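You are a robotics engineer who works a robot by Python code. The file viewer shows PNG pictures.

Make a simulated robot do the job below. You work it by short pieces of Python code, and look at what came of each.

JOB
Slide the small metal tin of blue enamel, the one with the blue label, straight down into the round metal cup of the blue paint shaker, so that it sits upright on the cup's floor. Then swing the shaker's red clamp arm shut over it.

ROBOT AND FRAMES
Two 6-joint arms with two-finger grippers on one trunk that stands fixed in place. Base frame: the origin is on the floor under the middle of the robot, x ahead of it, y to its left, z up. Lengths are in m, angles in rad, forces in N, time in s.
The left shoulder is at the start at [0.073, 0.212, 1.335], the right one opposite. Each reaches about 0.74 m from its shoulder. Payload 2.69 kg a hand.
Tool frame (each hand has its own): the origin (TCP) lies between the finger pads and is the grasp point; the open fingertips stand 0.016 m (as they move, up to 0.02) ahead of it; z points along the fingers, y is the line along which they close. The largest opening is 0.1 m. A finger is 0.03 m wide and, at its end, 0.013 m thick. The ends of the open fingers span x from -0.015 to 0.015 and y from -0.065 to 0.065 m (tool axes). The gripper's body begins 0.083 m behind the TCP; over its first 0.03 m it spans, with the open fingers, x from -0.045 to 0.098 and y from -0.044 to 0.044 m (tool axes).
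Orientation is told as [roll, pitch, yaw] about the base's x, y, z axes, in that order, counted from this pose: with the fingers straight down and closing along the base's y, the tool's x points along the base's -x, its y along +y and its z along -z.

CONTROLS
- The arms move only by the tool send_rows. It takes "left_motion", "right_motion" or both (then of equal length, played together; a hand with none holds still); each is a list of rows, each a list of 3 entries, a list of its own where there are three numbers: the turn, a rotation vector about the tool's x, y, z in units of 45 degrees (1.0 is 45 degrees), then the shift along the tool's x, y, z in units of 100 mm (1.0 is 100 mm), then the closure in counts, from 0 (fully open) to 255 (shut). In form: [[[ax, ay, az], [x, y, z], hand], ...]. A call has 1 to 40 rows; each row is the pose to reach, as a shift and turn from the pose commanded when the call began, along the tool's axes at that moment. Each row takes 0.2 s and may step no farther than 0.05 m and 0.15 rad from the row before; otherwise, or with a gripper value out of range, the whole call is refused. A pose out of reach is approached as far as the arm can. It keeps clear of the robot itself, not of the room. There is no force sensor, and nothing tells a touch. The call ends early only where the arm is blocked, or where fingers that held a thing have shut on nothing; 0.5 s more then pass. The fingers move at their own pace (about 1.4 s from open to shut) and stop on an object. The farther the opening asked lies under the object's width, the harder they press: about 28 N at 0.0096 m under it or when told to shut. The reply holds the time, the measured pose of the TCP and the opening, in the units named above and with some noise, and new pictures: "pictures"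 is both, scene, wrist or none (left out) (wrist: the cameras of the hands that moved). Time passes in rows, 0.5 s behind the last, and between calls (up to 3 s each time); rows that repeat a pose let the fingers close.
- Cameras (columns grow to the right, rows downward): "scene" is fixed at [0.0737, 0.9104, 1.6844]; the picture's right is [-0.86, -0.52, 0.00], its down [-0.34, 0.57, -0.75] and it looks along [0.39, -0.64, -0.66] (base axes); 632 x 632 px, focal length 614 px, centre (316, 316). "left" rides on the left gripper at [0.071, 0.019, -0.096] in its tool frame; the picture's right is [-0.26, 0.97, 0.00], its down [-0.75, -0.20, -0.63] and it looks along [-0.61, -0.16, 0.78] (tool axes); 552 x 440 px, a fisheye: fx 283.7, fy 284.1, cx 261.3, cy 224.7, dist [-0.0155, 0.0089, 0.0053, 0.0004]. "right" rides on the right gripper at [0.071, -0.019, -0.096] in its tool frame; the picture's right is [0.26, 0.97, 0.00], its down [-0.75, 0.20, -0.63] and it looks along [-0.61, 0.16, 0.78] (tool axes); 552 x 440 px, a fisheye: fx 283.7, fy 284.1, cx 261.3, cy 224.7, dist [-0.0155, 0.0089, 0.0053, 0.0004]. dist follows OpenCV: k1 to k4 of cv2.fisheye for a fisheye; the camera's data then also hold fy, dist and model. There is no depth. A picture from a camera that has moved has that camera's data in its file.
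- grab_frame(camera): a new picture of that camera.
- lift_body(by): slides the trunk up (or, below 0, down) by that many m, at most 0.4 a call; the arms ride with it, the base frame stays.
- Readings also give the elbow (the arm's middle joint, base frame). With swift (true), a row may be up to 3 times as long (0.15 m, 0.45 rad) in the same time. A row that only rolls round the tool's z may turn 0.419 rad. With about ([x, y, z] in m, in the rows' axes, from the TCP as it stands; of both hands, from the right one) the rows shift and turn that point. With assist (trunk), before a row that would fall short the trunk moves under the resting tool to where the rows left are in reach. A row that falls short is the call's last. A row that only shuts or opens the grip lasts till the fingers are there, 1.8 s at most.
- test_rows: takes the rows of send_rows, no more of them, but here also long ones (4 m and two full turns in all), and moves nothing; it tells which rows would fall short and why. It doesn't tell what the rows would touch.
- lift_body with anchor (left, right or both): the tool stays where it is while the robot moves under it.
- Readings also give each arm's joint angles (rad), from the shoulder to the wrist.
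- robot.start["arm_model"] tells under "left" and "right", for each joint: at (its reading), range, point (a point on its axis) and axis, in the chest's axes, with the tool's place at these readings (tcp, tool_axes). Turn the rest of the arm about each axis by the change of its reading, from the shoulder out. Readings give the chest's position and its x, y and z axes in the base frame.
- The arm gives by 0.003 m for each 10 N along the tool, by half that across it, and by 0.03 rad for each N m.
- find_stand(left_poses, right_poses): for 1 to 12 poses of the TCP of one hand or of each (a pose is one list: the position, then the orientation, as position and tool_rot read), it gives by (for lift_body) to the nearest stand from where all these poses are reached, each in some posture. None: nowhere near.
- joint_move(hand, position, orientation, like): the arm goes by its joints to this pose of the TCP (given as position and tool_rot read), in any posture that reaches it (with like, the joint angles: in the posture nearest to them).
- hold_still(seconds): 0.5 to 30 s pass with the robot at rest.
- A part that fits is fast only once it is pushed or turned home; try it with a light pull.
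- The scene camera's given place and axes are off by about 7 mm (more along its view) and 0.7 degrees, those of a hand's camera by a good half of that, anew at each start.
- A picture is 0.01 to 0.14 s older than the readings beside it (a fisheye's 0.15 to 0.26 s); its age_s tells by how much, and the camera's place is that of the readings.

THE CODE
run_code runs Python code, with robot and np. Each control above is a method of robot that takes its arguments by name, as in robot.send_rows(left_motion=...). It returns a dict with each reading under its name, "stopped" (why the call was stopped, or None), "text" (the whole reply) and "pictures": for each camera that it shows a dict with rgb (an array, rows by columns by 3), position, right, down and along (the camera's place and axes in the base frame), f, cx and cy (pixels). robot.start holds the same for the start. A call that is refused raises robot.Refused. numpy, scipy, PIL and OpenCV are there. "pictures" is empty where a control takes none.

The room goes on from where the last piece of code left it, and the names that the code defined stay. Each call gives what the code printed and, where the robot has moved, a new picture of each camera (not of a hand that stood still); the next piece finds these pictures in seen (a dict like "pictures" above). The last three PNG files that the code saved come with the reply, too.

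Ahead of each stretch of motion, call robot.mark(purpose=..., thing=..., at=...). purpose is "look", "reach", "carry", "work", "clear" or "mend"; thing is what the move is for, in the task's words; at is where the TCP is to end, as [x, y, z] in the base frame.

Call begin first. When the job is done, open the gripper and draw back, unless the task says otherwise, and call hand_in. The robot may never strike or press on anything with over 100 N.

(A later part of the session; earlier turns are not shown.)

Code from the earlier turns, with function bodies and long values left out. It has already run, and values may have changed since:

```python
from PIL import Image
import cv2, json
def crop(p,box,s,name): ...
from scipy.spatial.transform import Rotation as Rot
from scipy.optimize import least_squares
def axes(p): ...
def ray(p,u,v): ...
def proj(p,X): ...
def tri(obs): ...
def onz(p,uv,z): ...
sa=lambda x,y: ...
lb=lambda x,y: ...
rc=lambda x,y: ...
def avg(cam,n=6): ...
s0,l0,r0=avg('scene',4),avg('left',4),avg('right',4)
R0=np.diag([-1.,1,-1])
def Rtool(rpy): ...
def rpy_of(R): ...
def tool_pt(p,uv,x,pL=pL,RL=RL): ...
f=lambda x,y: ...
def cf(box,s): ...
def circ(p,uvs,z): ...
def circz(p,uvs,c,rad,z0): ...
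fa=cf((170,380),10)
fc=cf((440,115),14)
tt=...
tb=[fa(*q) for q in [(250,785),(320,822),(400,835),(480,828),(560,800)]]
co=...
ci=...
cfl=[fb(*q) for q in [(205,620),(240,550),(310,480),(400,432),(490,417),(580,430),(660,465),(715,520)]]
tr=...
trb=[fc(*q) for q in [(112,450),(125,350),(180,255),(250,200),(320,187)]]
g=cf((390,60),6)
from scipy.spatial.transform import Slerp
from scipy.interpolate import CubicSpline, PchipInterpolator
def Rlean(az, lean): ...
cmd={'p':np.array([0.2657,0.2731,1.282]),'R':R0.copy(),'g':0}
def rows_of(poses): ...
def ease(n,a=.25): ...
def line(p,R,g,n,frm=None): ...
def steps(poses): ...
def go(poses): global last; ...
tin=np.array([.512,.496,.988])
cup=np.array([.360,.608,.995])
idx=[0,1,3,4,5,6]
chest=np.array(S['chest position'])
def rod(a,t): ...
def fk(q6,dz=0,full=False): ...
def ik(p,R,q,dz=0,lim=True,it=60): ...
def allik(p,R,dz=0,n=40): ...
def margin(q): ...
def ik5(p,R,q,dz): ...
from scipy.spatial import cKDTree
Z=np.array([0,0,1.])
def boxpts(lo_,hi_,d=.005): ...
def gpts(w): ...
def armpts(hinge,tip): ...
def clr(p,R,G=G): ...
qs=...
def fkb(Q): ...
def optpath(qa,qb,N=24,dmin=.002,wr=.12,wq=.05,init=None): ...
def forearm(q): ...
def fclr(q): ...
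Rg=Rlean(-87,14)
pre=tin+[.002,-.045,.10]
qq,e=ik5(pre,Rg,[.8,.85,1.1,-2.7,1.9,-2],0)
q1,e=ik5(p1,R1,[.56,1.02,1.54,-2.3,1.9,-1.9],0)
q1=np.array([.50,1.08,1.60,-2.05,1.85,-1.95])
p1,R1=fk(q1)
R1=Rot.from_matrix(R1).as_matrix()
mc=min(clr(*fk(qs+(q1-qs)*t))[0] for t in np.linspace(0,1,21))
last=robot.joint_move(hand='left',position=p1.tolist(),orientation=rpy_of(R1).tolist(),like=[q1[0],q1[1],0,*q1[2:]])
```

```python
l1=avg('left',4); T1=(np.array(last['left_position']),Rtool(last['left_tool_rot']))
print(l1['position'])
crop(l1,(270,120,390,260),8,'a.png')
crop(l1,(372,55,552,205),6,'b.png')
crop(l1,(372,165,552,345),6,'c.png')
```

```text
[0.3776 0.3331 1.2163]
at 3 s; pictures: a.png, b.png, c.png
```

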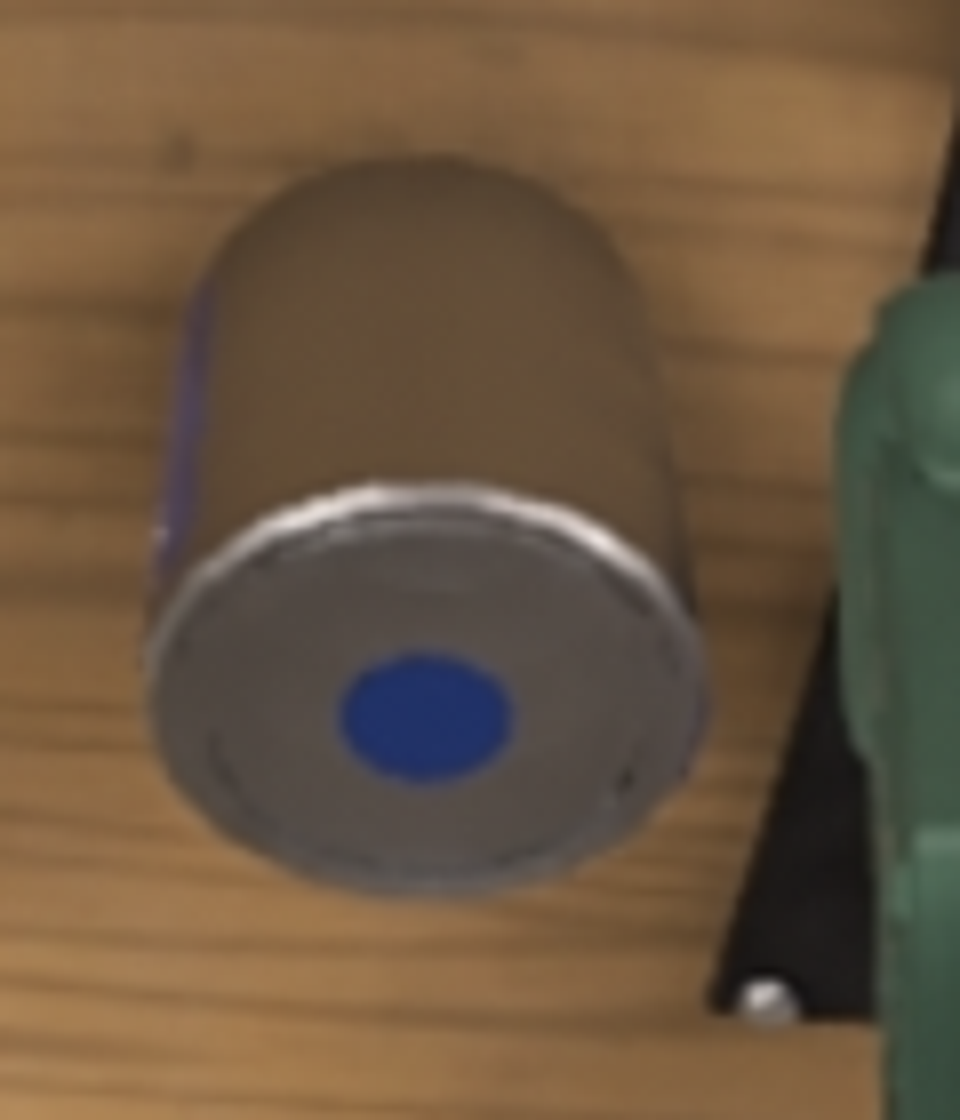

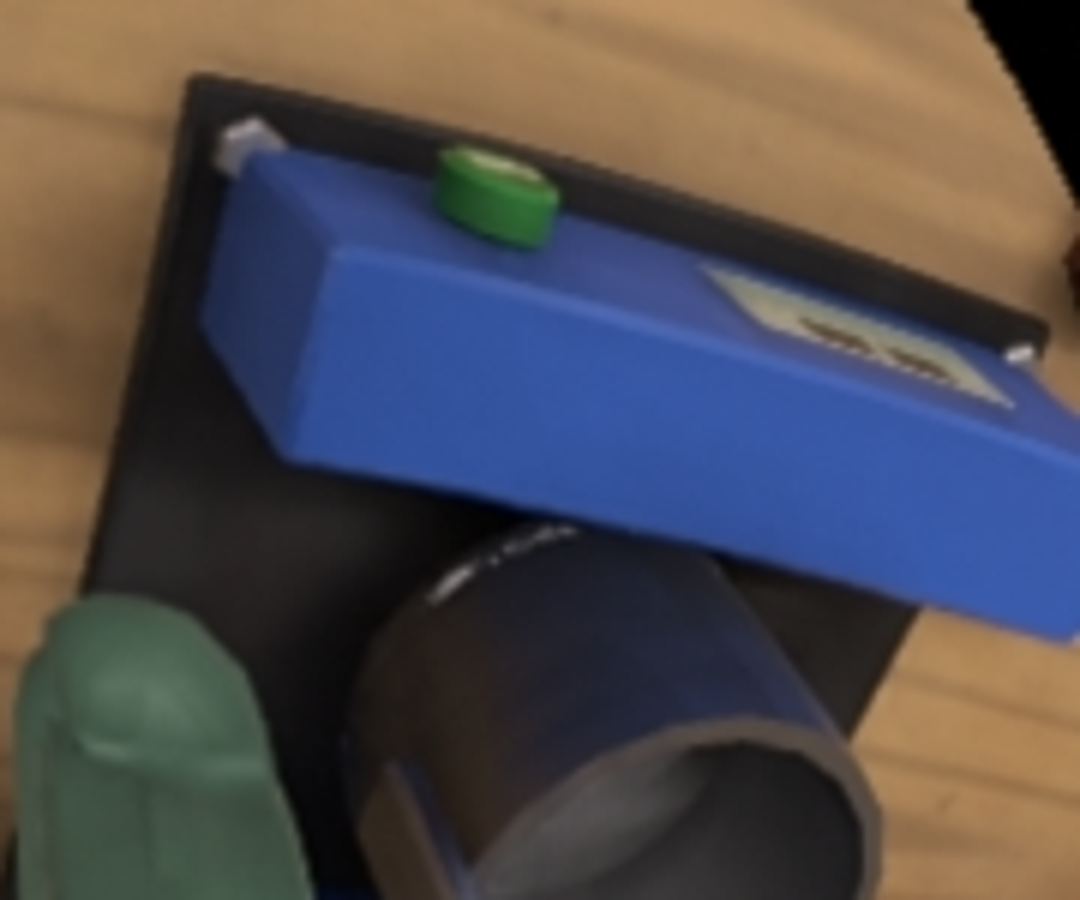

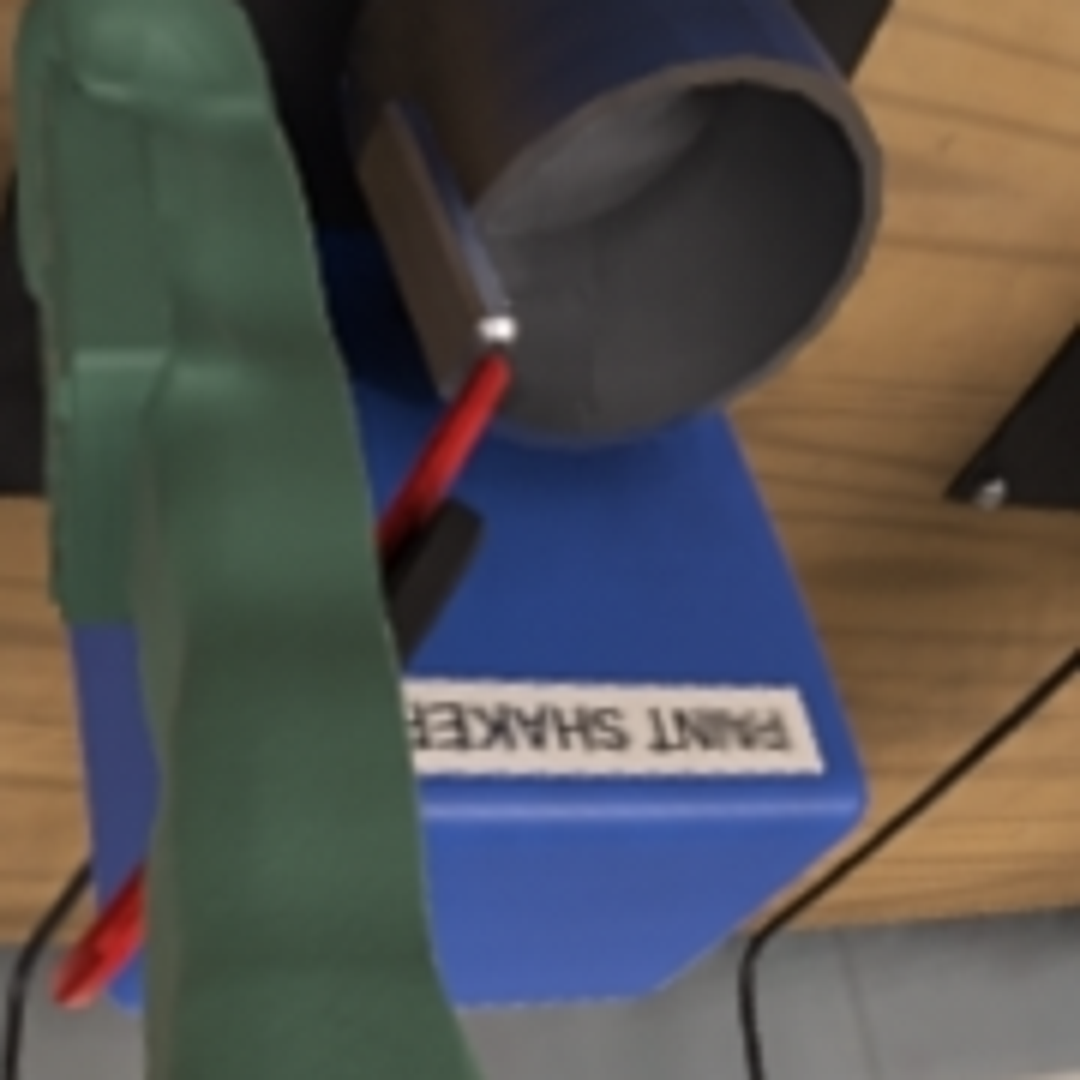

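```python
def sheet(items,name,h=10,s=12,cols=5):
    W=2*h*s;rows=(len(items)+cols-1)//cols;out=np.zeros((rows*(W+4),cols*(W+4),3),np.uint8)
    for i,(n,p,(u,v)) in enumerate(items):
        M=np.array([[s,0,W/2-.5-s*u],[0,s,W/2-.5-s*v]],float)
        t=cv2.warpAffine(p['rgb'],M,(W,W),flags=cv2.INTER_CUBIC)
        cv2.drawMarker(t,(W//2,W//2),(255,0,255),cv2.MARKER_CROSS,14,1);cv2.putText(t,n,(3,14),0,.5,(0,255,0),1)
        out[(i//cols)*(W+4):(i//cols)*(W+4)+W,(i%cols)*(W+4):(i%cols)*(W+4)+W]=t
    Image.fromarray(out).save(name)
VW={'s0':s0,'l0':l0,'r0':r0,'l1':l1}
g1=cf((270,120),8);g2=cf((372,55),6);g3=cf((372,165),6)
OB={
'dot':{'s0':fa(367,286),'r0':fc(560,625),'l1':g1(427,717)},
'sb1':{'s0':sa(575,66),'l0':f(721,196),'r0':(393.5,104.5),'l1':(193.5,43.5)},
'sb2':{'s0':(85.5,395),'l1':(231,250.5)},
'yel':{'s0':(264,247),'l0':f(505,479),'r0':(258.5,171),'l1':(12,89)},
'wht':{'s0':(269,265),'l0':f(537,437),'r0':(285,157),'l1':(33,80)},
'scc':{'s0':sa(606,92),'l0':f(717,172),'r0':(395,97),'l1':(205,32)},
'bolt3':{'l0':lb(481,912),'r0':fc(717,888),'l1':g1(770,1001)},
'pc':{'l0':lb(45,532),'r0':rc(277,232),'l1':g2(190,75)},
'panelc':{'s0':sa(530,461),'l0':lb(218,647),'r0':rc(410,385),'l1':g2(285,460)},
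'panelc2':{'s0':sa(635,439),'l0':lb(143,577),'r0':rc(392,292),'l1':g2(335,250)},
'tip':{'s0':sa(276,77),'l0':lb(503,1143),'r0':rc(648,835),'l1':g3(85,980)},
'lab1':{'l0':lb(820,625),'l1':g3(796,688)},
'lab2':{'l0':lb(860,650),'l1':g3(824,773)},
'hinge':{'s0':fa(668,855),'l0':lb(493,727),'l1':g3(472,362)},
'cl1':{'s0':(108.5,188.5),'l0':f(613,694),'r0':(207,301.5),'l1':(6,212)},
'cl2':{'s0':(114,221),'l0':f(668,645),'r0':(245,285.5),'l1':(30,212.5)},
'cl3':{'s0':(41,232),'l0':f(775,666),'r0':(272,310),'l1':(61,251)},
'st1':{'s0':(258.5,344.5),'l0':f(794,282),'r0':(407,139),'l1':(181,106)},
'st2':{'s0':(85,375),'l1':(220,265),'r0':(427,233)},
'st3':{'s0':(90.5,243.5),'l0':f(778,630),'r0':(299,286.5)},
}
it=[(k+' '+v,VW[v],uv) for k,o in OB.items() for v,uv in o.items()]
sheet(it[:20],'a.png');sheet(it[20:40],'b.png');sheet(it[40:],'c.png')
```

```text
at 3 s; pictures: a.png, b.png, c.png
```

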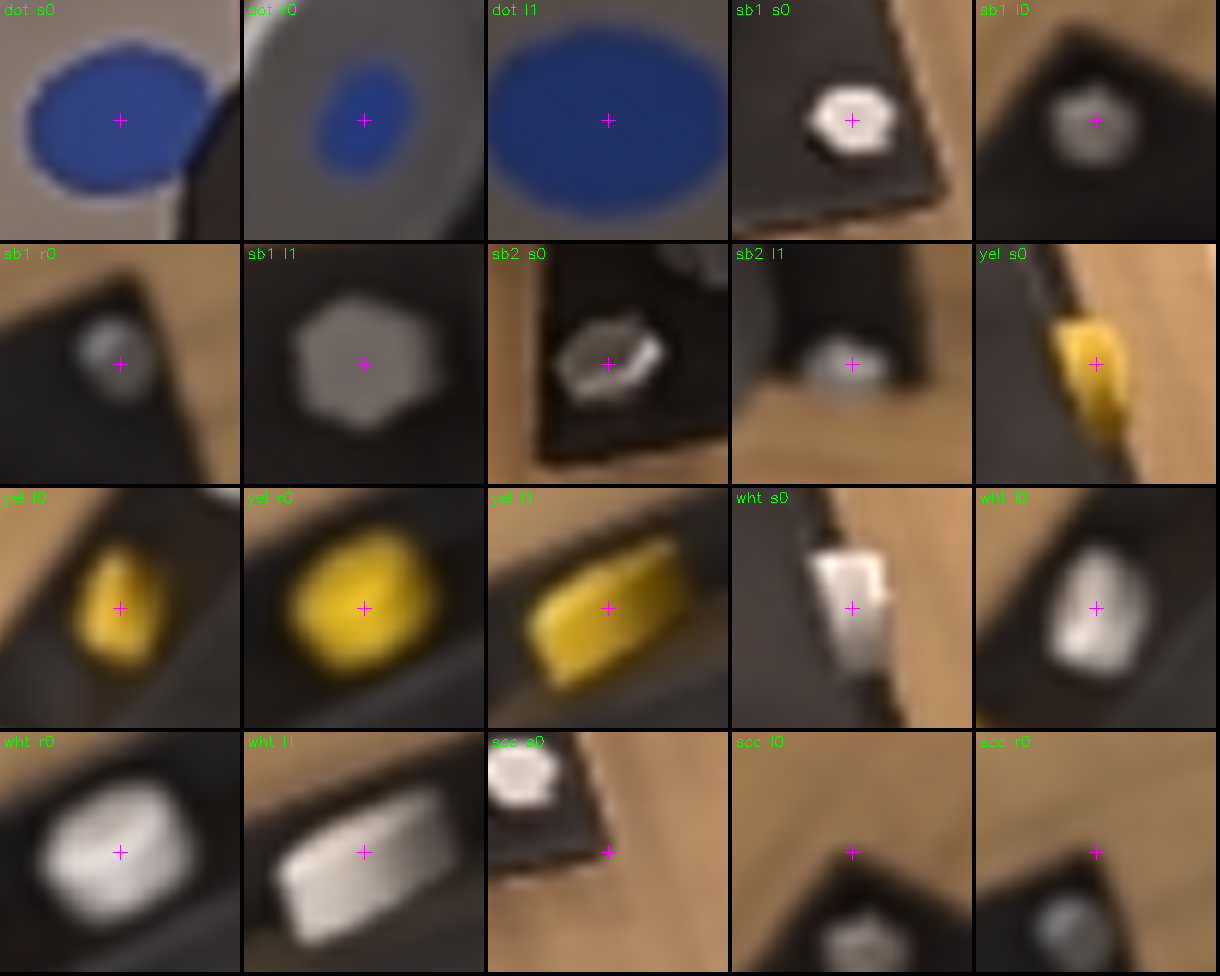

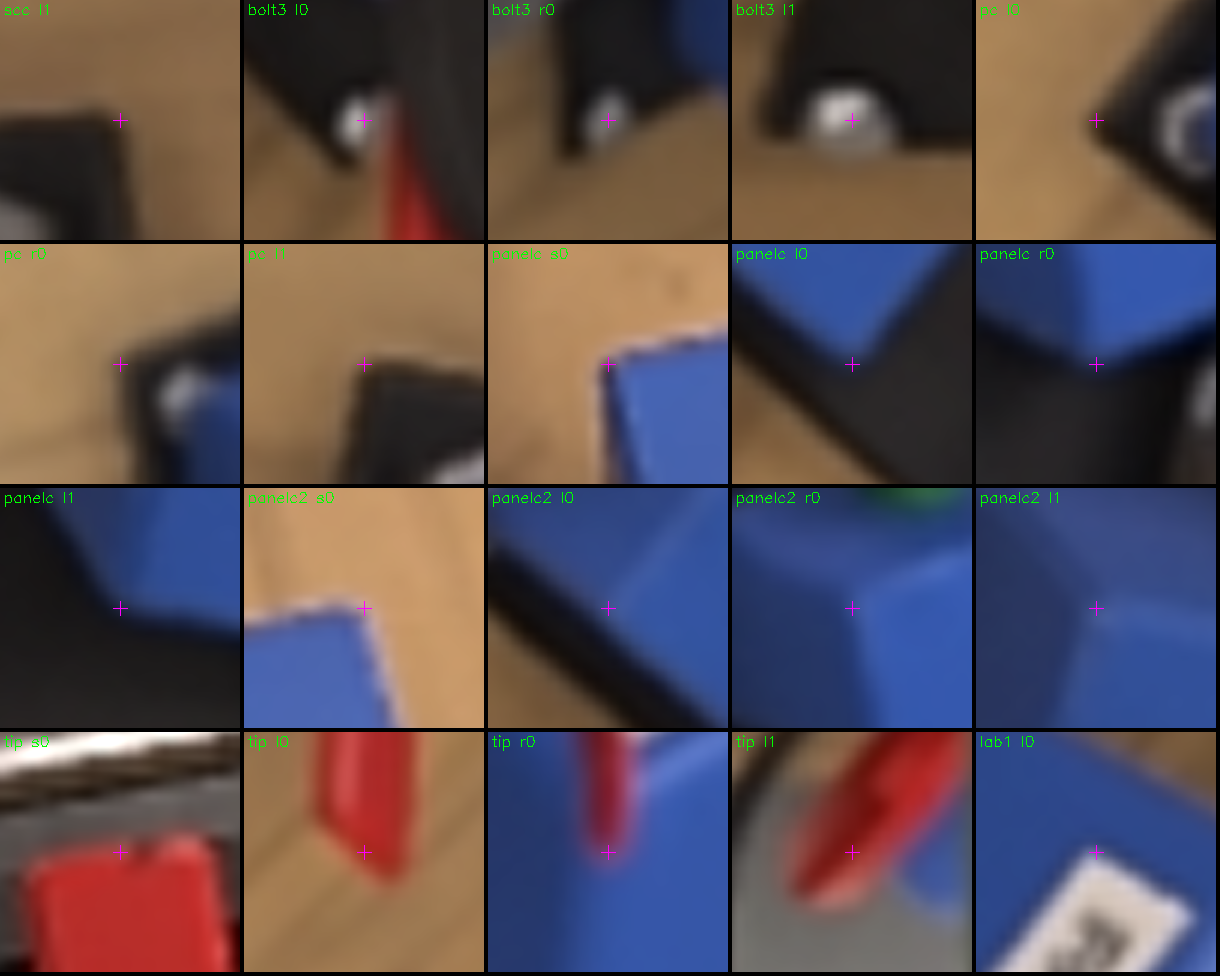

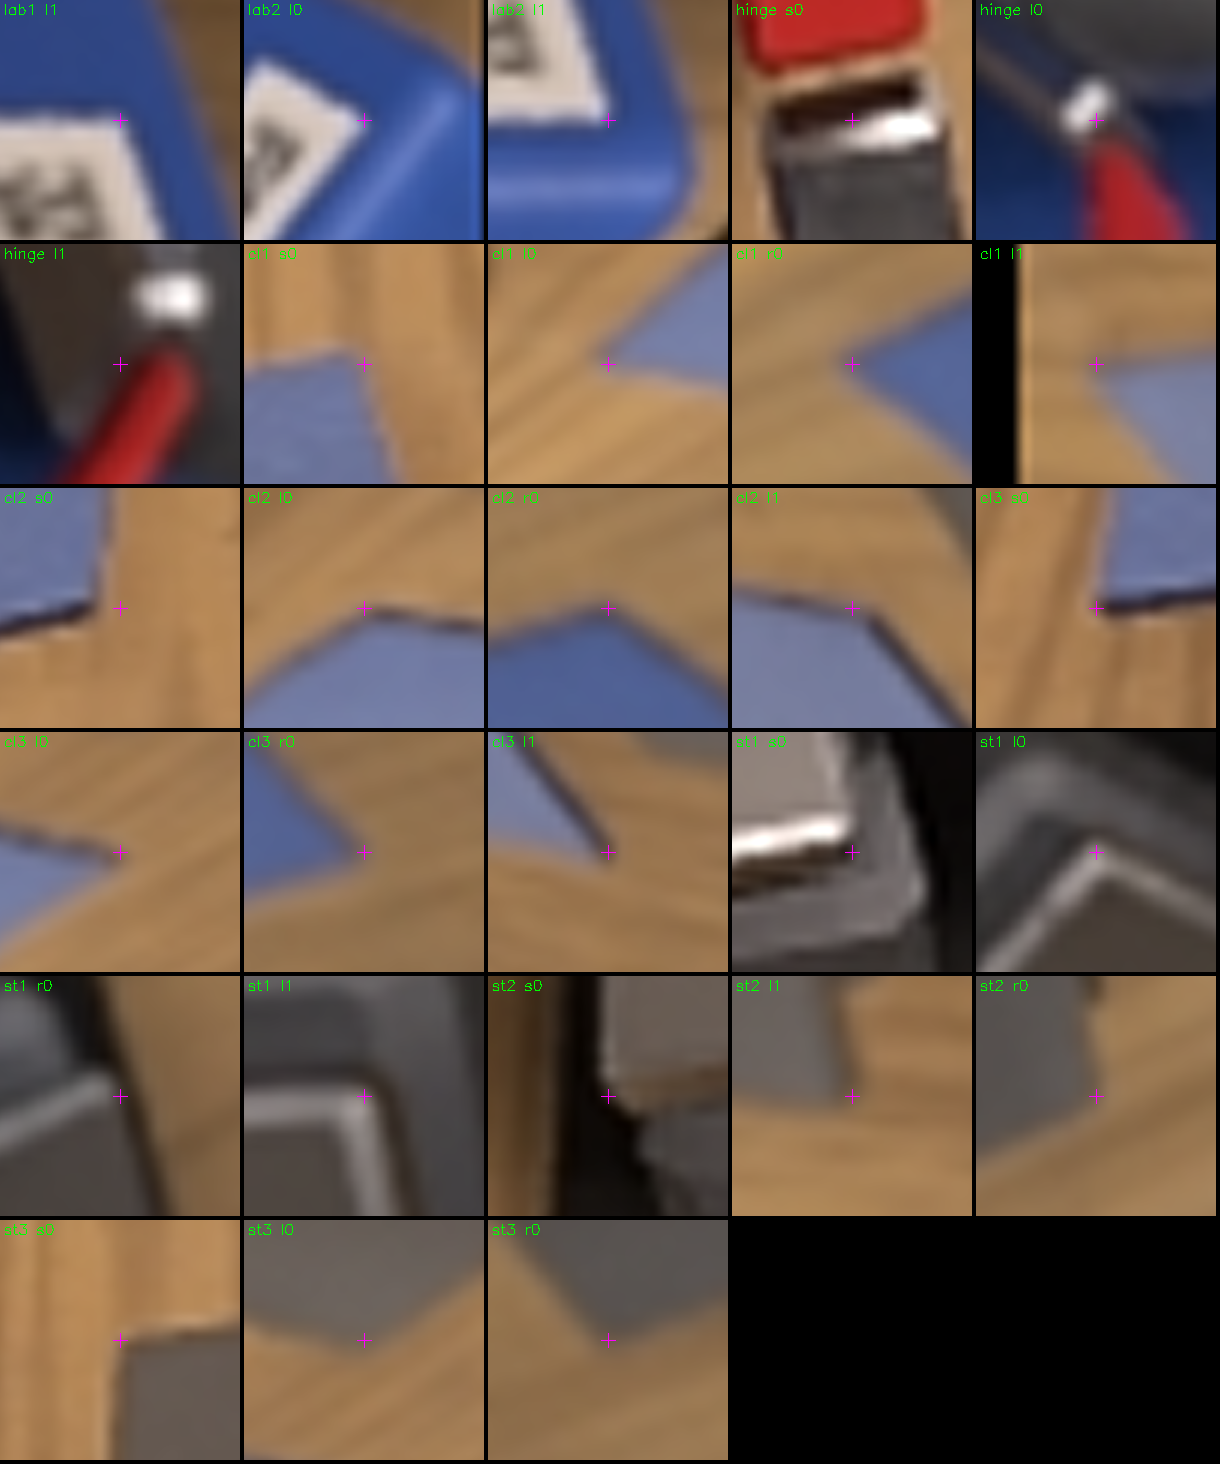

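```python
def adj(k,v,du,dv): OB[k][v]=(OB[k][v][0]+du/12,OB[k][v][1]+dv/12)
for a in [('sb1','l0',-3,5),('sb1','r0',-5,-6),('sb2','s0',0,-5),('sb2','l1',-6,3),('wht','l1',0,12),('scc','l1',-3,-8),('panelc2','s0',-6,0),('cl1','s0',-6,-12),('cl2','s0',-25,0),('cl2','l1',18,8),('cl3','r0',0,8),('cl3','l1',4,12),('st1','s0',-5,-22),('st1','r0',-14,-16),('st1','l1',-4,6),('st1','l0',2,5),('st2','s0',0,-10),('st2','l1',0,10),('st3','l0',0,14),('st3','r0',-2,20)]: adj(*a)
del OB['yel']['s0'],OB['wht']['s0']
CI={'tt':{'s0':tt,'r0':tr,'l1':[g1(*q) for q in [(146,680),(175,600),(240,540),(330,495),(430,483),(530,500),(620,548),(685,620),(710,705),(685,785),(610,855),(520,890),(430,900),(330,885),(240,840),(170,765)]]},
'tb':{'s0':tb,'r0':trb,'l1':[g1(*q) for q in [(215,258),(270,198),(340,165),(420,153),(500,168),(570,208),(625,275)]]},
'co':{'s0':co,'l1':[g3(*q) for q in [(520,155),(585,102),(655,68),(730,56),(795,66),(850,100),(880,155),(882,215),(865,280),(820,345),(760,392),(660,437),(580,449),(510,437)]],
      'l0':[lb(*q) for q in [(432,590),(450,520),(490,462),(555,428),(610,445),(648,500),(655,570),(630,645),(585,700),(530,720),(445,670)]]},
'ci':{'s0':ci,'l1':[g3(*q) for q in [(600,118),(660,90),(730,80),(790,90),(835,122),(862,170),(862,225),(845,280),(805,340),(750,385)]]},
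'cfl':{'s0':cfl,'l1':[g3(*q) for q in [(705,125),(665,175),(610,212),(540,235)]]}}
# finger landmarks (tool frame, mirrored in y)
FG={'piv':{('l',-1):f(171,866),('l',1):f(1026,840),('r',-1):(119,365.5),('r',1):(387.5,389)}}
TT={'l':(np.array([0.2657,0.2731,1.2818]),R0),'r':None}
def corr(p,c,w=np.zeros(6)):
    A=axes(p);q=dict(p);q['position']=p['position']+A@c[:3]+w[:3];B=Rot.from_rotvec(w[3:]).as_matrix()@A@Rot.from_rotvec(c[3:]).as_matrix()
    q['right'],q['down'],q['along']=B.T;return q
def camrays(p,uvs):
    A=axes(p);return np.array([A.T@ray(p,*uv)[1] for uv in uvs])
def BA(verbose=True):
    vs=list(VW);ks=list(OB)
    cr={(k,v):camrays(VW[v],u) for k in CI for v,u in CI[k].items()}
    X0=np.array([tri([(VW[v],uv) for v,uv in OB[k].items()])[0] for k in ks])
    x0=np.r_[np.zeros(18),np.zeros(6*len(vs)),.512,.496,.988,.909,.039,.36,.608,.995,.938,.052,.0456,X0.ravel()]
    n=18+6*len(vs)
    def unpack(x):
        C=dict(zip('slr',x[:18].reshape(3,6)));W=x[18:n].reshape(-1,6)
        return C,W,{v:corr(VW[v],C[v[0]],W[i]) for i,v in enumerate(vs)},x[n:n+11],dict(zip(ks,x[n+11:].reshape(-1,3)))
    def res(x,show=False):
        C,W,P,m,X=unpack(x);o=[]
        for v in vs:
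            kk=[k for k in ks if v in OB[k]]
            if not kk: continue
            e=proj(P[v],[X[k] for k in kk])-np.array([OB[k][v] for k in kk]);o.append(e.ravel()/.6)
            if show:print(v,'rms',e.std().round(2),[(k,a.round(1)) for k,a in zip(kk,e) if np.abs(a).max()>1.2])
        cs={'tt':(m[0],m[1],m[2],m[4]),'tb':(m[0],m[1],m[3],m[4]),'co':(m[5],m[6],m[7],m[9]),'ci':(m[5],m[6],m[7],m[10]),'cfl':(m[5],m[6],m[8],m[10])}
        for (k,v),d in cr.items():
            d=d@axes(P[v]).T;c=cs[k];t=(c[2]-P[v]['position'][2])/d[:,2];Y=P[v]['position']+d*t[:,None]
            e=np.hypot(Y[:,0]-c[0],Y[:,1]-c[1])-c[3];o.append(e/(t/P[v]['f']*1.0+.0002))
            if show:print(k,v,(e.mean()*1e3).round(1),(e.std()*1e3).round(1),end=' | ')
        o+=[C['s']/[.005,.005,.008,.008,.008,.008],C['l']/[.0025,.0025,.004,.005,.005,.005],C['r']/[.0025,.0025,.004,.005,.005,.005],(W/[.0004,.0004,.0004,.001,.001,.001]).ravel(),(X['dot'][:2]-m[:2])/.0005]
        return np.concatenate(o)
    r=least_squares(res,x0,loss='soft_l1',f_scale=1.5,x_scale=.001,max_nfev=30)
    if verbose:res(r.x,True)
    sd=np.sqrt(np.diag(np.linalg.inv(r.jac.T@r.jac)))
    C,W,P,m,X=unpack(r.x);print('\n',C,'\n',m,'\nsd',sd[n:n+11]);return C,P,m,X
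C,PC,m,X=BA()
for k in X:print(k,X[k])
for uv in (f(171,866),f(1026,840)): print(tool_pt(corr(l0,C['l']),uv,.012))
for uv in (f(232,428),f(962,283)): print(tool_pt(corr(l0,C['l']),uv,.011))
```

```text
s0 rms 0.23 []
l0 rms 0.41 [('hinge', array([0.8, 1.6]))]
r0 rms 0.51 [('tip', array([ 0.6, -2.4]))]
l1 rms 0.28 []
tt s0 0.3 0.7 | tt r0 1.1 1.8 | tt l1 -0.3 0.5 | tb s0 0.0 0.4 | tb r0 -0.2 0.9 | tb l1 -0.3 1.0 | co s0 0.3 0.3 | co l1 -0.2 1.1 | co l0 -0.7 0.7 | ci s0 -0.5 0.3 | ci l1 0.9 0.9 | cfl s0 0.3 0.2 | cfl l1 -0.3 0.5 | 
 {'s': array([ 0.0013, -0.0027, -0.0102, -0.0058, -0.0036,  0.0039]), 'l': array([ 0.0001, -0.0014,  0.0032,  0.0012, -0.0023, -0.0018]), 'r': array([ 0.0021,  0.0004, -0.0023,  0.0008,  0.0039,  0.0018])} 
 [0.5115 0.501  0.9909 0.9101 0.0386 0.3592 0.6137 0.9973 0.9378 0.0521
 0.0463] 
sd [0.0015 0.0014 0.0032 0.0036 0.0003 0.0011 0.0015 0.0031 0.0034 0.0004
 0.0004]
dot [0.5117 0.501  0.9923]
sb1 [0.5009 0.2856 0.9178]
sb2 [0.7509 0.5373 0.9169]
yel [0.7151 0.0667 0.9378]
wht [0.6721 0.109  0.9375]
scc [0.4848 0.2863 0.9113]
bolt3 [0.55   0.666  0.9173]
pc [0.3564 0.4573 0.9078]
panelc [0.3828 0.4975 0.9663]
panelc2 [0.3565 0.4705 0.9651]
tip [0.4603 0.514  1.1348]
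lab1 [0.3619 0.7044 1.0454]
lab2 [0.3618 0.7031 1.0665]
hinge [0.3991 0.5746 1.0244]
cl1 [1.2158 0.0269 0.9154]
cl2 [1.1033 0.1268 0.9118]
cl3 [1.2083 0.2428 0.9131]
st1 [0.5488 0.3214 0.9579]
st2 [0.7505 0.5255 0.9566]
st3 [1.0165 0.2599 0.9607]
[ 0.012  -0.0328 -0.0815]
[ 0.012   0.0312 -0.0817]
[ 0.011  -0.0431 -0.0291]
[ 0.011   0.041  -0.0279]
at 3 s; pictures: none, as the robot has not moved
```

```python
tin=m[:3].copy();cup=m[5:8].copy();hinge=X['hinge'].copy();tip=X['tip']+[.001,-.001,.002]
ang=np.radians(-44.6); U=np.array([np.cos(ang),np.sin(ang),0]); V=np.array([-U[1],U[0],0])
print('housing v',(X['lab1']-cup)@V,'hinge',(hinge-cup)@U,(hinge-cup)@V,'tip',(tip-cup)@U,(tip-cup)@V)
TA=cKDTree(armpts(hinge,tip)); TH=cKDTree(np.array([cup[0],cup[1],0])+boxpts([-.075,.066,.91],[.075,.17,1.078])@np.array([U,V,Z]))
def bez(pts,R,g,n,a=.25,rs=1.):
    P=np.array([cmd['p']]+list(pts));t=np.linspace(0,1,400);from scipy.special import comb
    k=len(P)-1;B=sum(comb(k,i)*(t**i*(1-t)**(k-i))[:,None]*P[i] for i in range(k+1))
    L=np.r_[0,np.cumsum(np.linalg.norm(np.diff(B,axis=0),axis=1))];L/=L[-1]
    sl=Slerp([0,1],Rot.from_matrix([cmd['R'],R]))
    return [(np.array([np.interp(s_,L,B[:,j]) for j in range(3)]),sl(min(1,s_/rs)).as_matrix(),cmd['g']+(g-cmd['g'])*min(1,s_)) for s_ in ease(n,a)]
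def check(ps,G=G,every=1):
    q=np.array(last['left_joint angles'])[idx]
    print(steps(ps))
    for i,(p,R,g) in enumerate(ps):
        q,e=ik5(p,R,q,last['chest position'][2]-chest[2])
        if i%every==0 or i==len(ps)-1:print(p.round(3),q.round(2),round(margin(q),2),*clr(p,R,G),fclr(q))
Rg=Rlean(-87,15)
pre=tin-Rg[:,2]*.055
ps=bez([tin+[0,-.045,.11],pre],Rg,0,10,rs=.9)
check(ps+[(tin-Rg[:,2]*.025,Rg,0),(tin,Rg,0)])
t_=robot.test_rows(left_motion=rows_of(ps+[(tin,Rg,0),(pre,Rg,0),(np.array([.42,.44,1.08]),Rg,0),(np.array([.33,.53,1.1]),Rg,0),(cup+Z*.11,Rg,0),(cup+Z*.022,Rg,0)]))['text'];print(t_)
```

```text
housing v 0.06642416464705297 hinge 0.05589024626923961 9.387442390091702e-05 tip 0.143448643036228 -4.734998808699658e-05
(np.float64(0.029999999999999864), 0.09929579646107103)
[0.452 0.385 1.133] [ 0.51  1.07  1.58 -2.07  1.86 -1.95] 0.15 0.09 0.184 0.156
[0.46  0.395 1.129] [ 0.53  1.05  1.54 -2.13  1.87 -1.94] 0.14 0.082 0.176 0.15
[0.471 0.409 1.121] [ 0.57  1.01  1.45 -2.23  1.89 -1.93] 0.12 0.069 0.164 0.14
[0.482 0.424 1.112] [ 0.61  0.98  1.36 -2.33  1.89 -1.93] 0.12 0.057 0.151 0.129
[0.492 0.439 1.101] [ 0.65  0.94  1.26 -2.44  1.88 -1.92] 0.13 0.047 0.14 0.118
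[0.501 0.453 1.088] [ 0.69  0.91  1.15 -2.54  1.85 -1.9 ] 0.16 0.039 0.13 0.107
[0.507 0.466 1.074] [ 0.73  0.87  1.03 -2.64  1.81 -1.88] 0.2 0.034 0.121 0.095
[0.511 0.478 1.058] [ 0.77  0.84  0.9  -2.72  1.76 -1.85] 0.14 0.027 0.114 0.084
[0.512 0.485 1.048] [ 0.77  0.83  0.84 -2.73  1.71 -1.86] 0.13 0.02 0.107 0.075
[0.512 0.487 1.044] [ 0.77  0.83  0.83 -2.74  1.69 -1.87] 0.13 0.018 0.105 0.072
[0.512 0.495 1.015] [ 0.77  0.81  0.71 -2.75  1.58 -1.9 ] 0.11 0.018 0.097 0.047
[0.512 0.501 0.991] [ 0.79  0.79  0.58 -2.77  1.47 -1.93] 0.09 0.021 0.091 0.026
every row is in reach
at 3 s; pictures: scene
```

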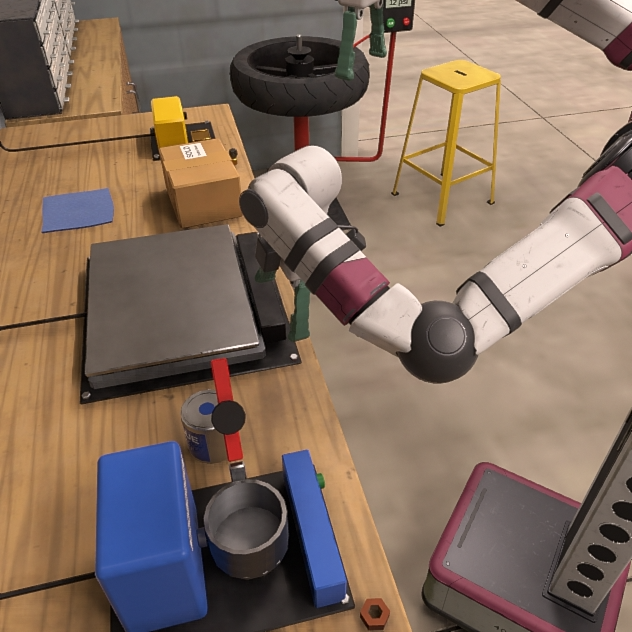

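```python
pre=tin+[.0014,-.027,.055]
ps=bez([tin+[-.005,-.06,.11],pre],Rg,0,9,rs=.9);print(steps(ps))
robot.mark(purpose='reach',thing='small metal tin of blue enamel',at=tin.tolist())
go(ps);
l2=avg('left',4);s2=avg('scene',3);T2=(np.array(last['left_position']),Rtool(last['left_tool_rot']))
crop(l2,(170,60,350,260),5,'a.png');crop(l2,(380,60,552,330),4,'b.png');crop(s2,(130,220,330,480),4,'c.png')
```

```text
(np.float64(0.02158431194515216), 0.11032866273452312)
time: 5.0
left_position: [0.5138, 0.474, 1.0461]
left_tool_rot: [0.001, -0.262, 1.625]
left_gripper_width: 0.1002
left_joint angles: [0.766, 0.815, 0.0, 0.876, -2.742, 1.726, -1.84]
left_elbow: [0.2804, 0.3949, 1.2271]
right_position: [0.5265, 0.0179, 1.3429]
right_tool_rot: [0.0, 0.001, 0.0]
right_gripper_width: 0.0997
right_joint angles: [1.969, 0.096, 0.0, 0.14, -2.728, 2.007, -2.756]
right_elbow: [0.3364, -0.1078, 1.4701]
left joints allow a turn about the tool's z of: [1.047, -4.712]
trunk travel left (down, up): [-0.892, 0.048]
chest position: [-0.0007, 0.0007, 1.334]
chest axes: [[1.0, 0.0, -0.0001], [0.0, 1.0, -0.0002], [0.0001, 0.0002, 1.0]]
cmd [0.5129 0.474  1.0459] err [0.0009 0.     0.0002] [0.0001 0.001  0.0021]
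at 5 s; pictures: scene, left, a.png, b.png, c.png
```

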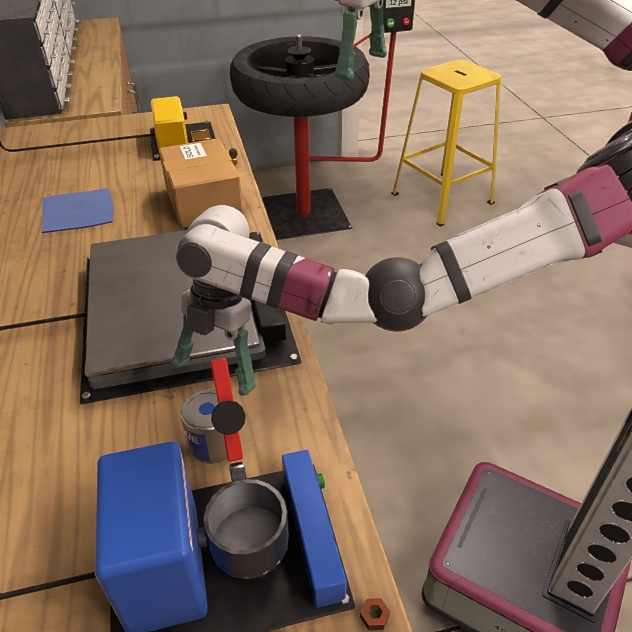

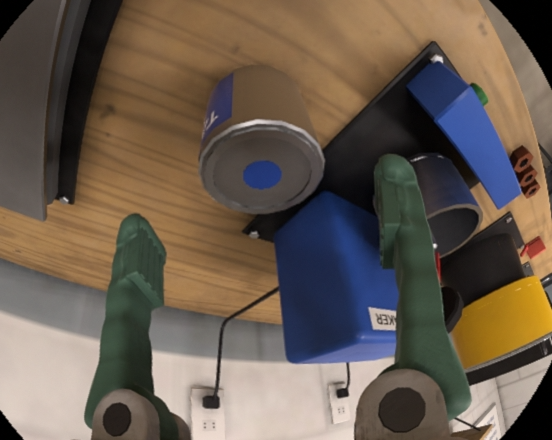

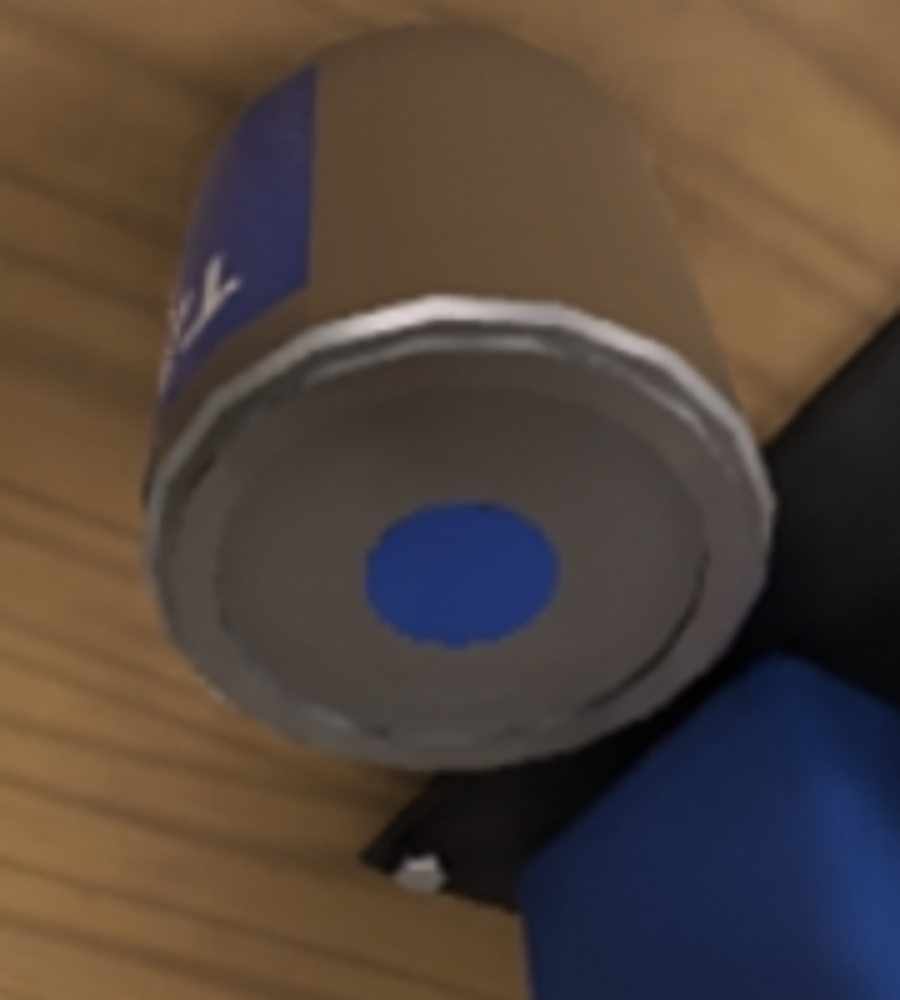

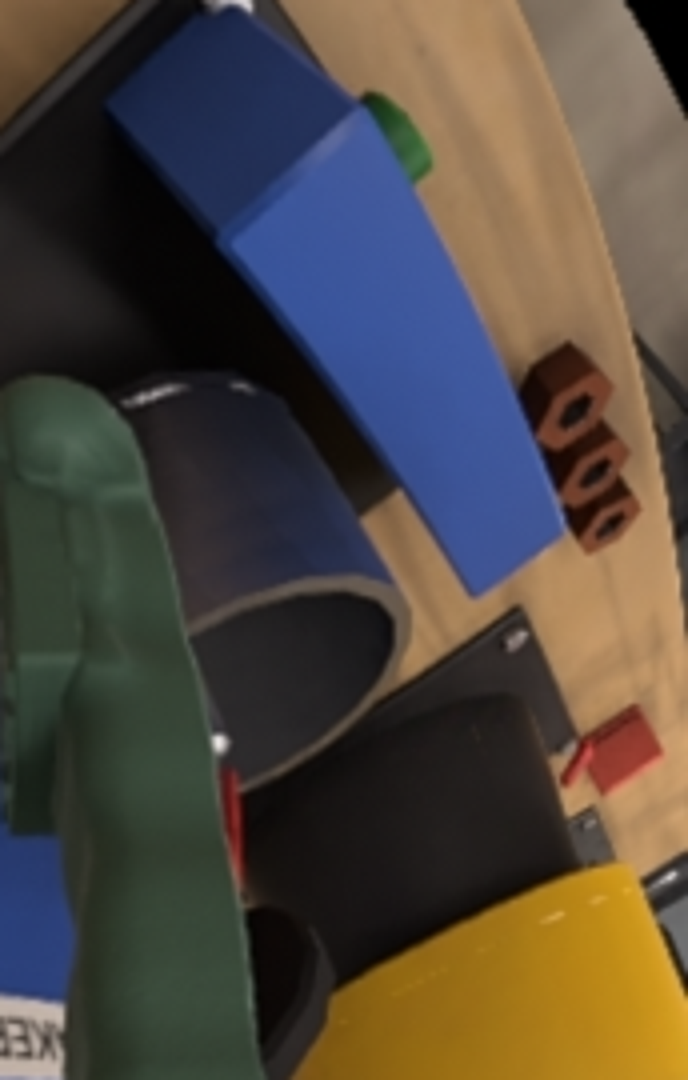

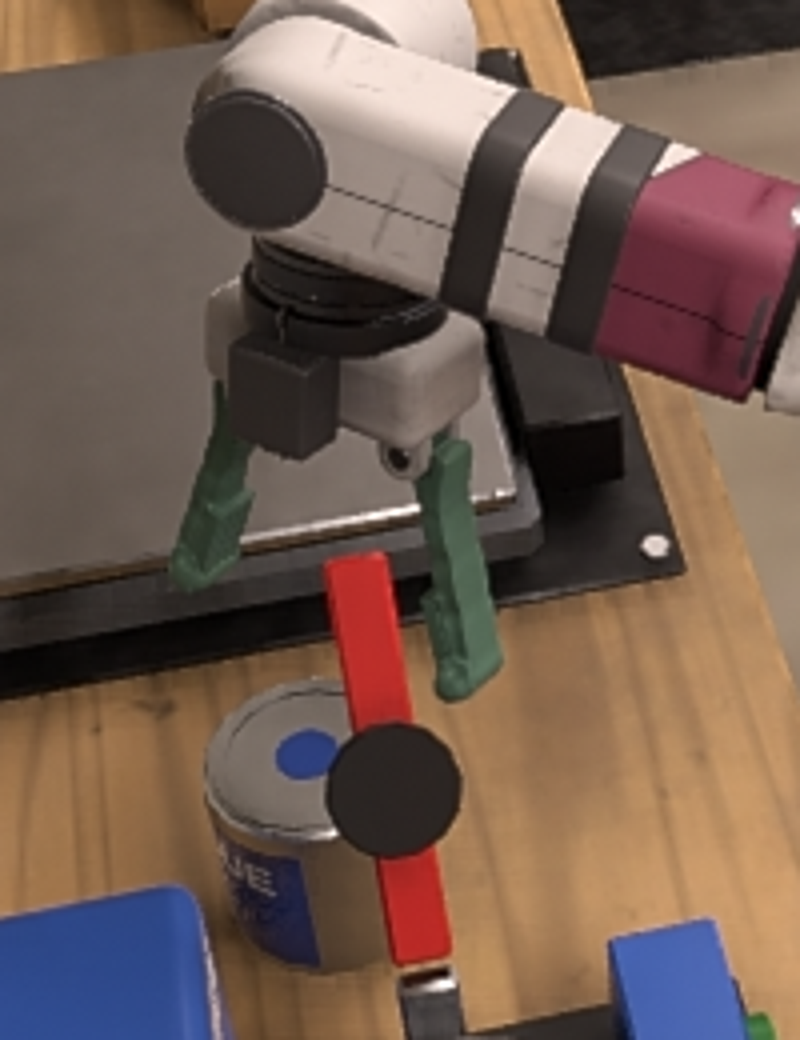

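```python
h1=cf((170,60),5);h2=cf((380,60),4);h3=cf((130,220),4)
VW['l2']=l2
OB['dot']['l2']=h1(462,576);OB['bolt3']['l2']=h1(421,874);OB['panelc']['l2']=h2(224,241);OB['panelc2']['l2']=h2(364,103);OB['pc']['l2']=(433,39.5);OB['sb2']['l2']=(63.5,199.5)
OB['panelc3']={'s0':sa(657,1000),'l0':lb(548,215),'l2':h2(475,598)};OB['panelc4']={'s0':sa(783,968),'l0':lb(478,130),'l2':h2(568,530)}
CI['tt']['l2']=[h1(*q) for q in [(143,560),(152,475),(205,395),(305,330),(430,296),(560,302),(670,345),(745,420),(776,510),(765,595),(715,668),(640,722),(545,758),(440,770),(330,755),(230,710),(170,645)]]
CI['tb']['l2']=[h1(*q) for q in [(260,90),(330,40),(420,23),(500,30),(570,65)]]
CI['co']['l2']=[h2(*q) for q in [(195,620),(250,593),(320,573),(375,578),(405,600),(411,635),(395,680),(350,728),(300,765),(250,790)]]
CI['ci']['l2']=[h2(*q) for q in [(200,635),(260,607),(325,590),(370,597),(392,625),(383,665),(345,715),(295,754)]]
C,PC,m,X=BA()
for k in ('dot','tip','hinge','sb1'):print(k,X[k])
for uv in (f(171,866),f(1026,840)): print(tool_pt(corr(l2,C['l']),uv,.012,*T2))
print('scene pivot',tool_pt(PC['s0'],h3(399,460),-.012,*T2))
print('scene tips',tool_pt(PC['s0'],h3(188,573),-.009,*T2),tool_pt(PC['s0'],h3(455,682),-.009,*T2))
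```

```text
s0 rms 0.27 []
l0 rms 0.41 [('hinge', array([0.8, 1.5]))]
r0 rms 0.56 [('tip', array([ 0.4, -2.7]))]
l1 rms 0.32 []
l2 rms 0.33 []
tt s0 0.1 0.7 | tt r0 1.0 1.8 | tt l1 -0.5 0.5 | tt l2 0.2 0.3 | tb s0 0.2 0.4 | tb r0 -0.0 0.9 | tb l1 -0.2 1.0 | tb l2 -0.3 0.4 | co s0 0.3 0.4 | co l1 -0.3 1.1 | co l0 -0.7 0.8 | co l2 0.2 0.9 | ci s0 -0.2 0.3 | ci l1 1.1 1.0 | ci l2 -0.8 1.0 | cfl s0 0.3 0.4 | cfl l1 -0.2 0.5 | 
 {'s': array([ 0.0002, -0.001 , -0.009 , -0.008 , -0.0052,  0.0023]), 'l': array([ 0.0007, -0.0041,  0.0094,  0.0016, -0.0015, -0.0004]), 'r': array([ 0.0019, -0.0002,  0.002 ,  0.0019,  0.0024,  0.002 ])} 
 [0.5142 0.5026 0.9846 0.904  0.0389 0.3614 0.6153 0.991  0.9318 0.0523
 0.0462] 
sd [0.001  0.001  0.0024 0.0027 0.0003 0.0008 0.0009 0.0023 0.0026 0.0003
 0.0003]
dot [0.5144 0.5026 0.9861]
tip [0.4627 0.515  1.1289]
hinge [0.4014 0.5759 1.0183]
sb1 [0.5034 0.2868 0.911 ]
[ 0.012  -0.0318 -0.0753]
[ 0.012   0.0307 -0.0756]
scene pivot [-0.012   0.0299 -0.0733]
scene tips [-0.009  -0.0605  0.0104] [-0.009   0.0563  0.0089]
at 5 s; pictures: none, as the robot has not moved
```

```python
def ov(p,Xs,box,s,name,col=(255,0,255)):
    im=Image.fromarray(p['rgb']).crop(box);im=np.array(im.resize((im.width*s,im.height*s),Image.BICUBIC))
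    for uv in proj(p,Xs):
        cv2.circle(im,(int(round((uv[0]+.5-box[0])*s)),int(round((uv[1]+.5-box[1])*s))),1,col,-1)
    Image.fromarray(im).save(name)
sheet([('l-',l2,f(171,866)),('l+',l2,f(1026,840)),('r-',r0,(119,365.5)),('r+',r0,(387.5,389)),('tl-',l2,(135,230)),('tl+',l2,(394,172)),('tr-',r0,(131,165)),('tr+',r0,(378,222))],'a.png',h=30,s=5,cols=4)
sheet([('cap0',s0,(412,51)),('cap2',s2,h3(255,160))],'b.png',h=32,s=8,cols=2)
sheet([('piv2',s2,h3(399,460)),('piv0',s0,g(420,650)),('pivr',s0,(310+408/8-.5,102/8-.5)),('pivr2',s0,(310+568/8-.5,15/8-.5)),('t',s2,h3(188,573)),('t',s2,h3(455,682))],'c.png',h=12,s=12,cols=3)
```

```text
at 5 s; pictures: a.png, b.png, c.png
```

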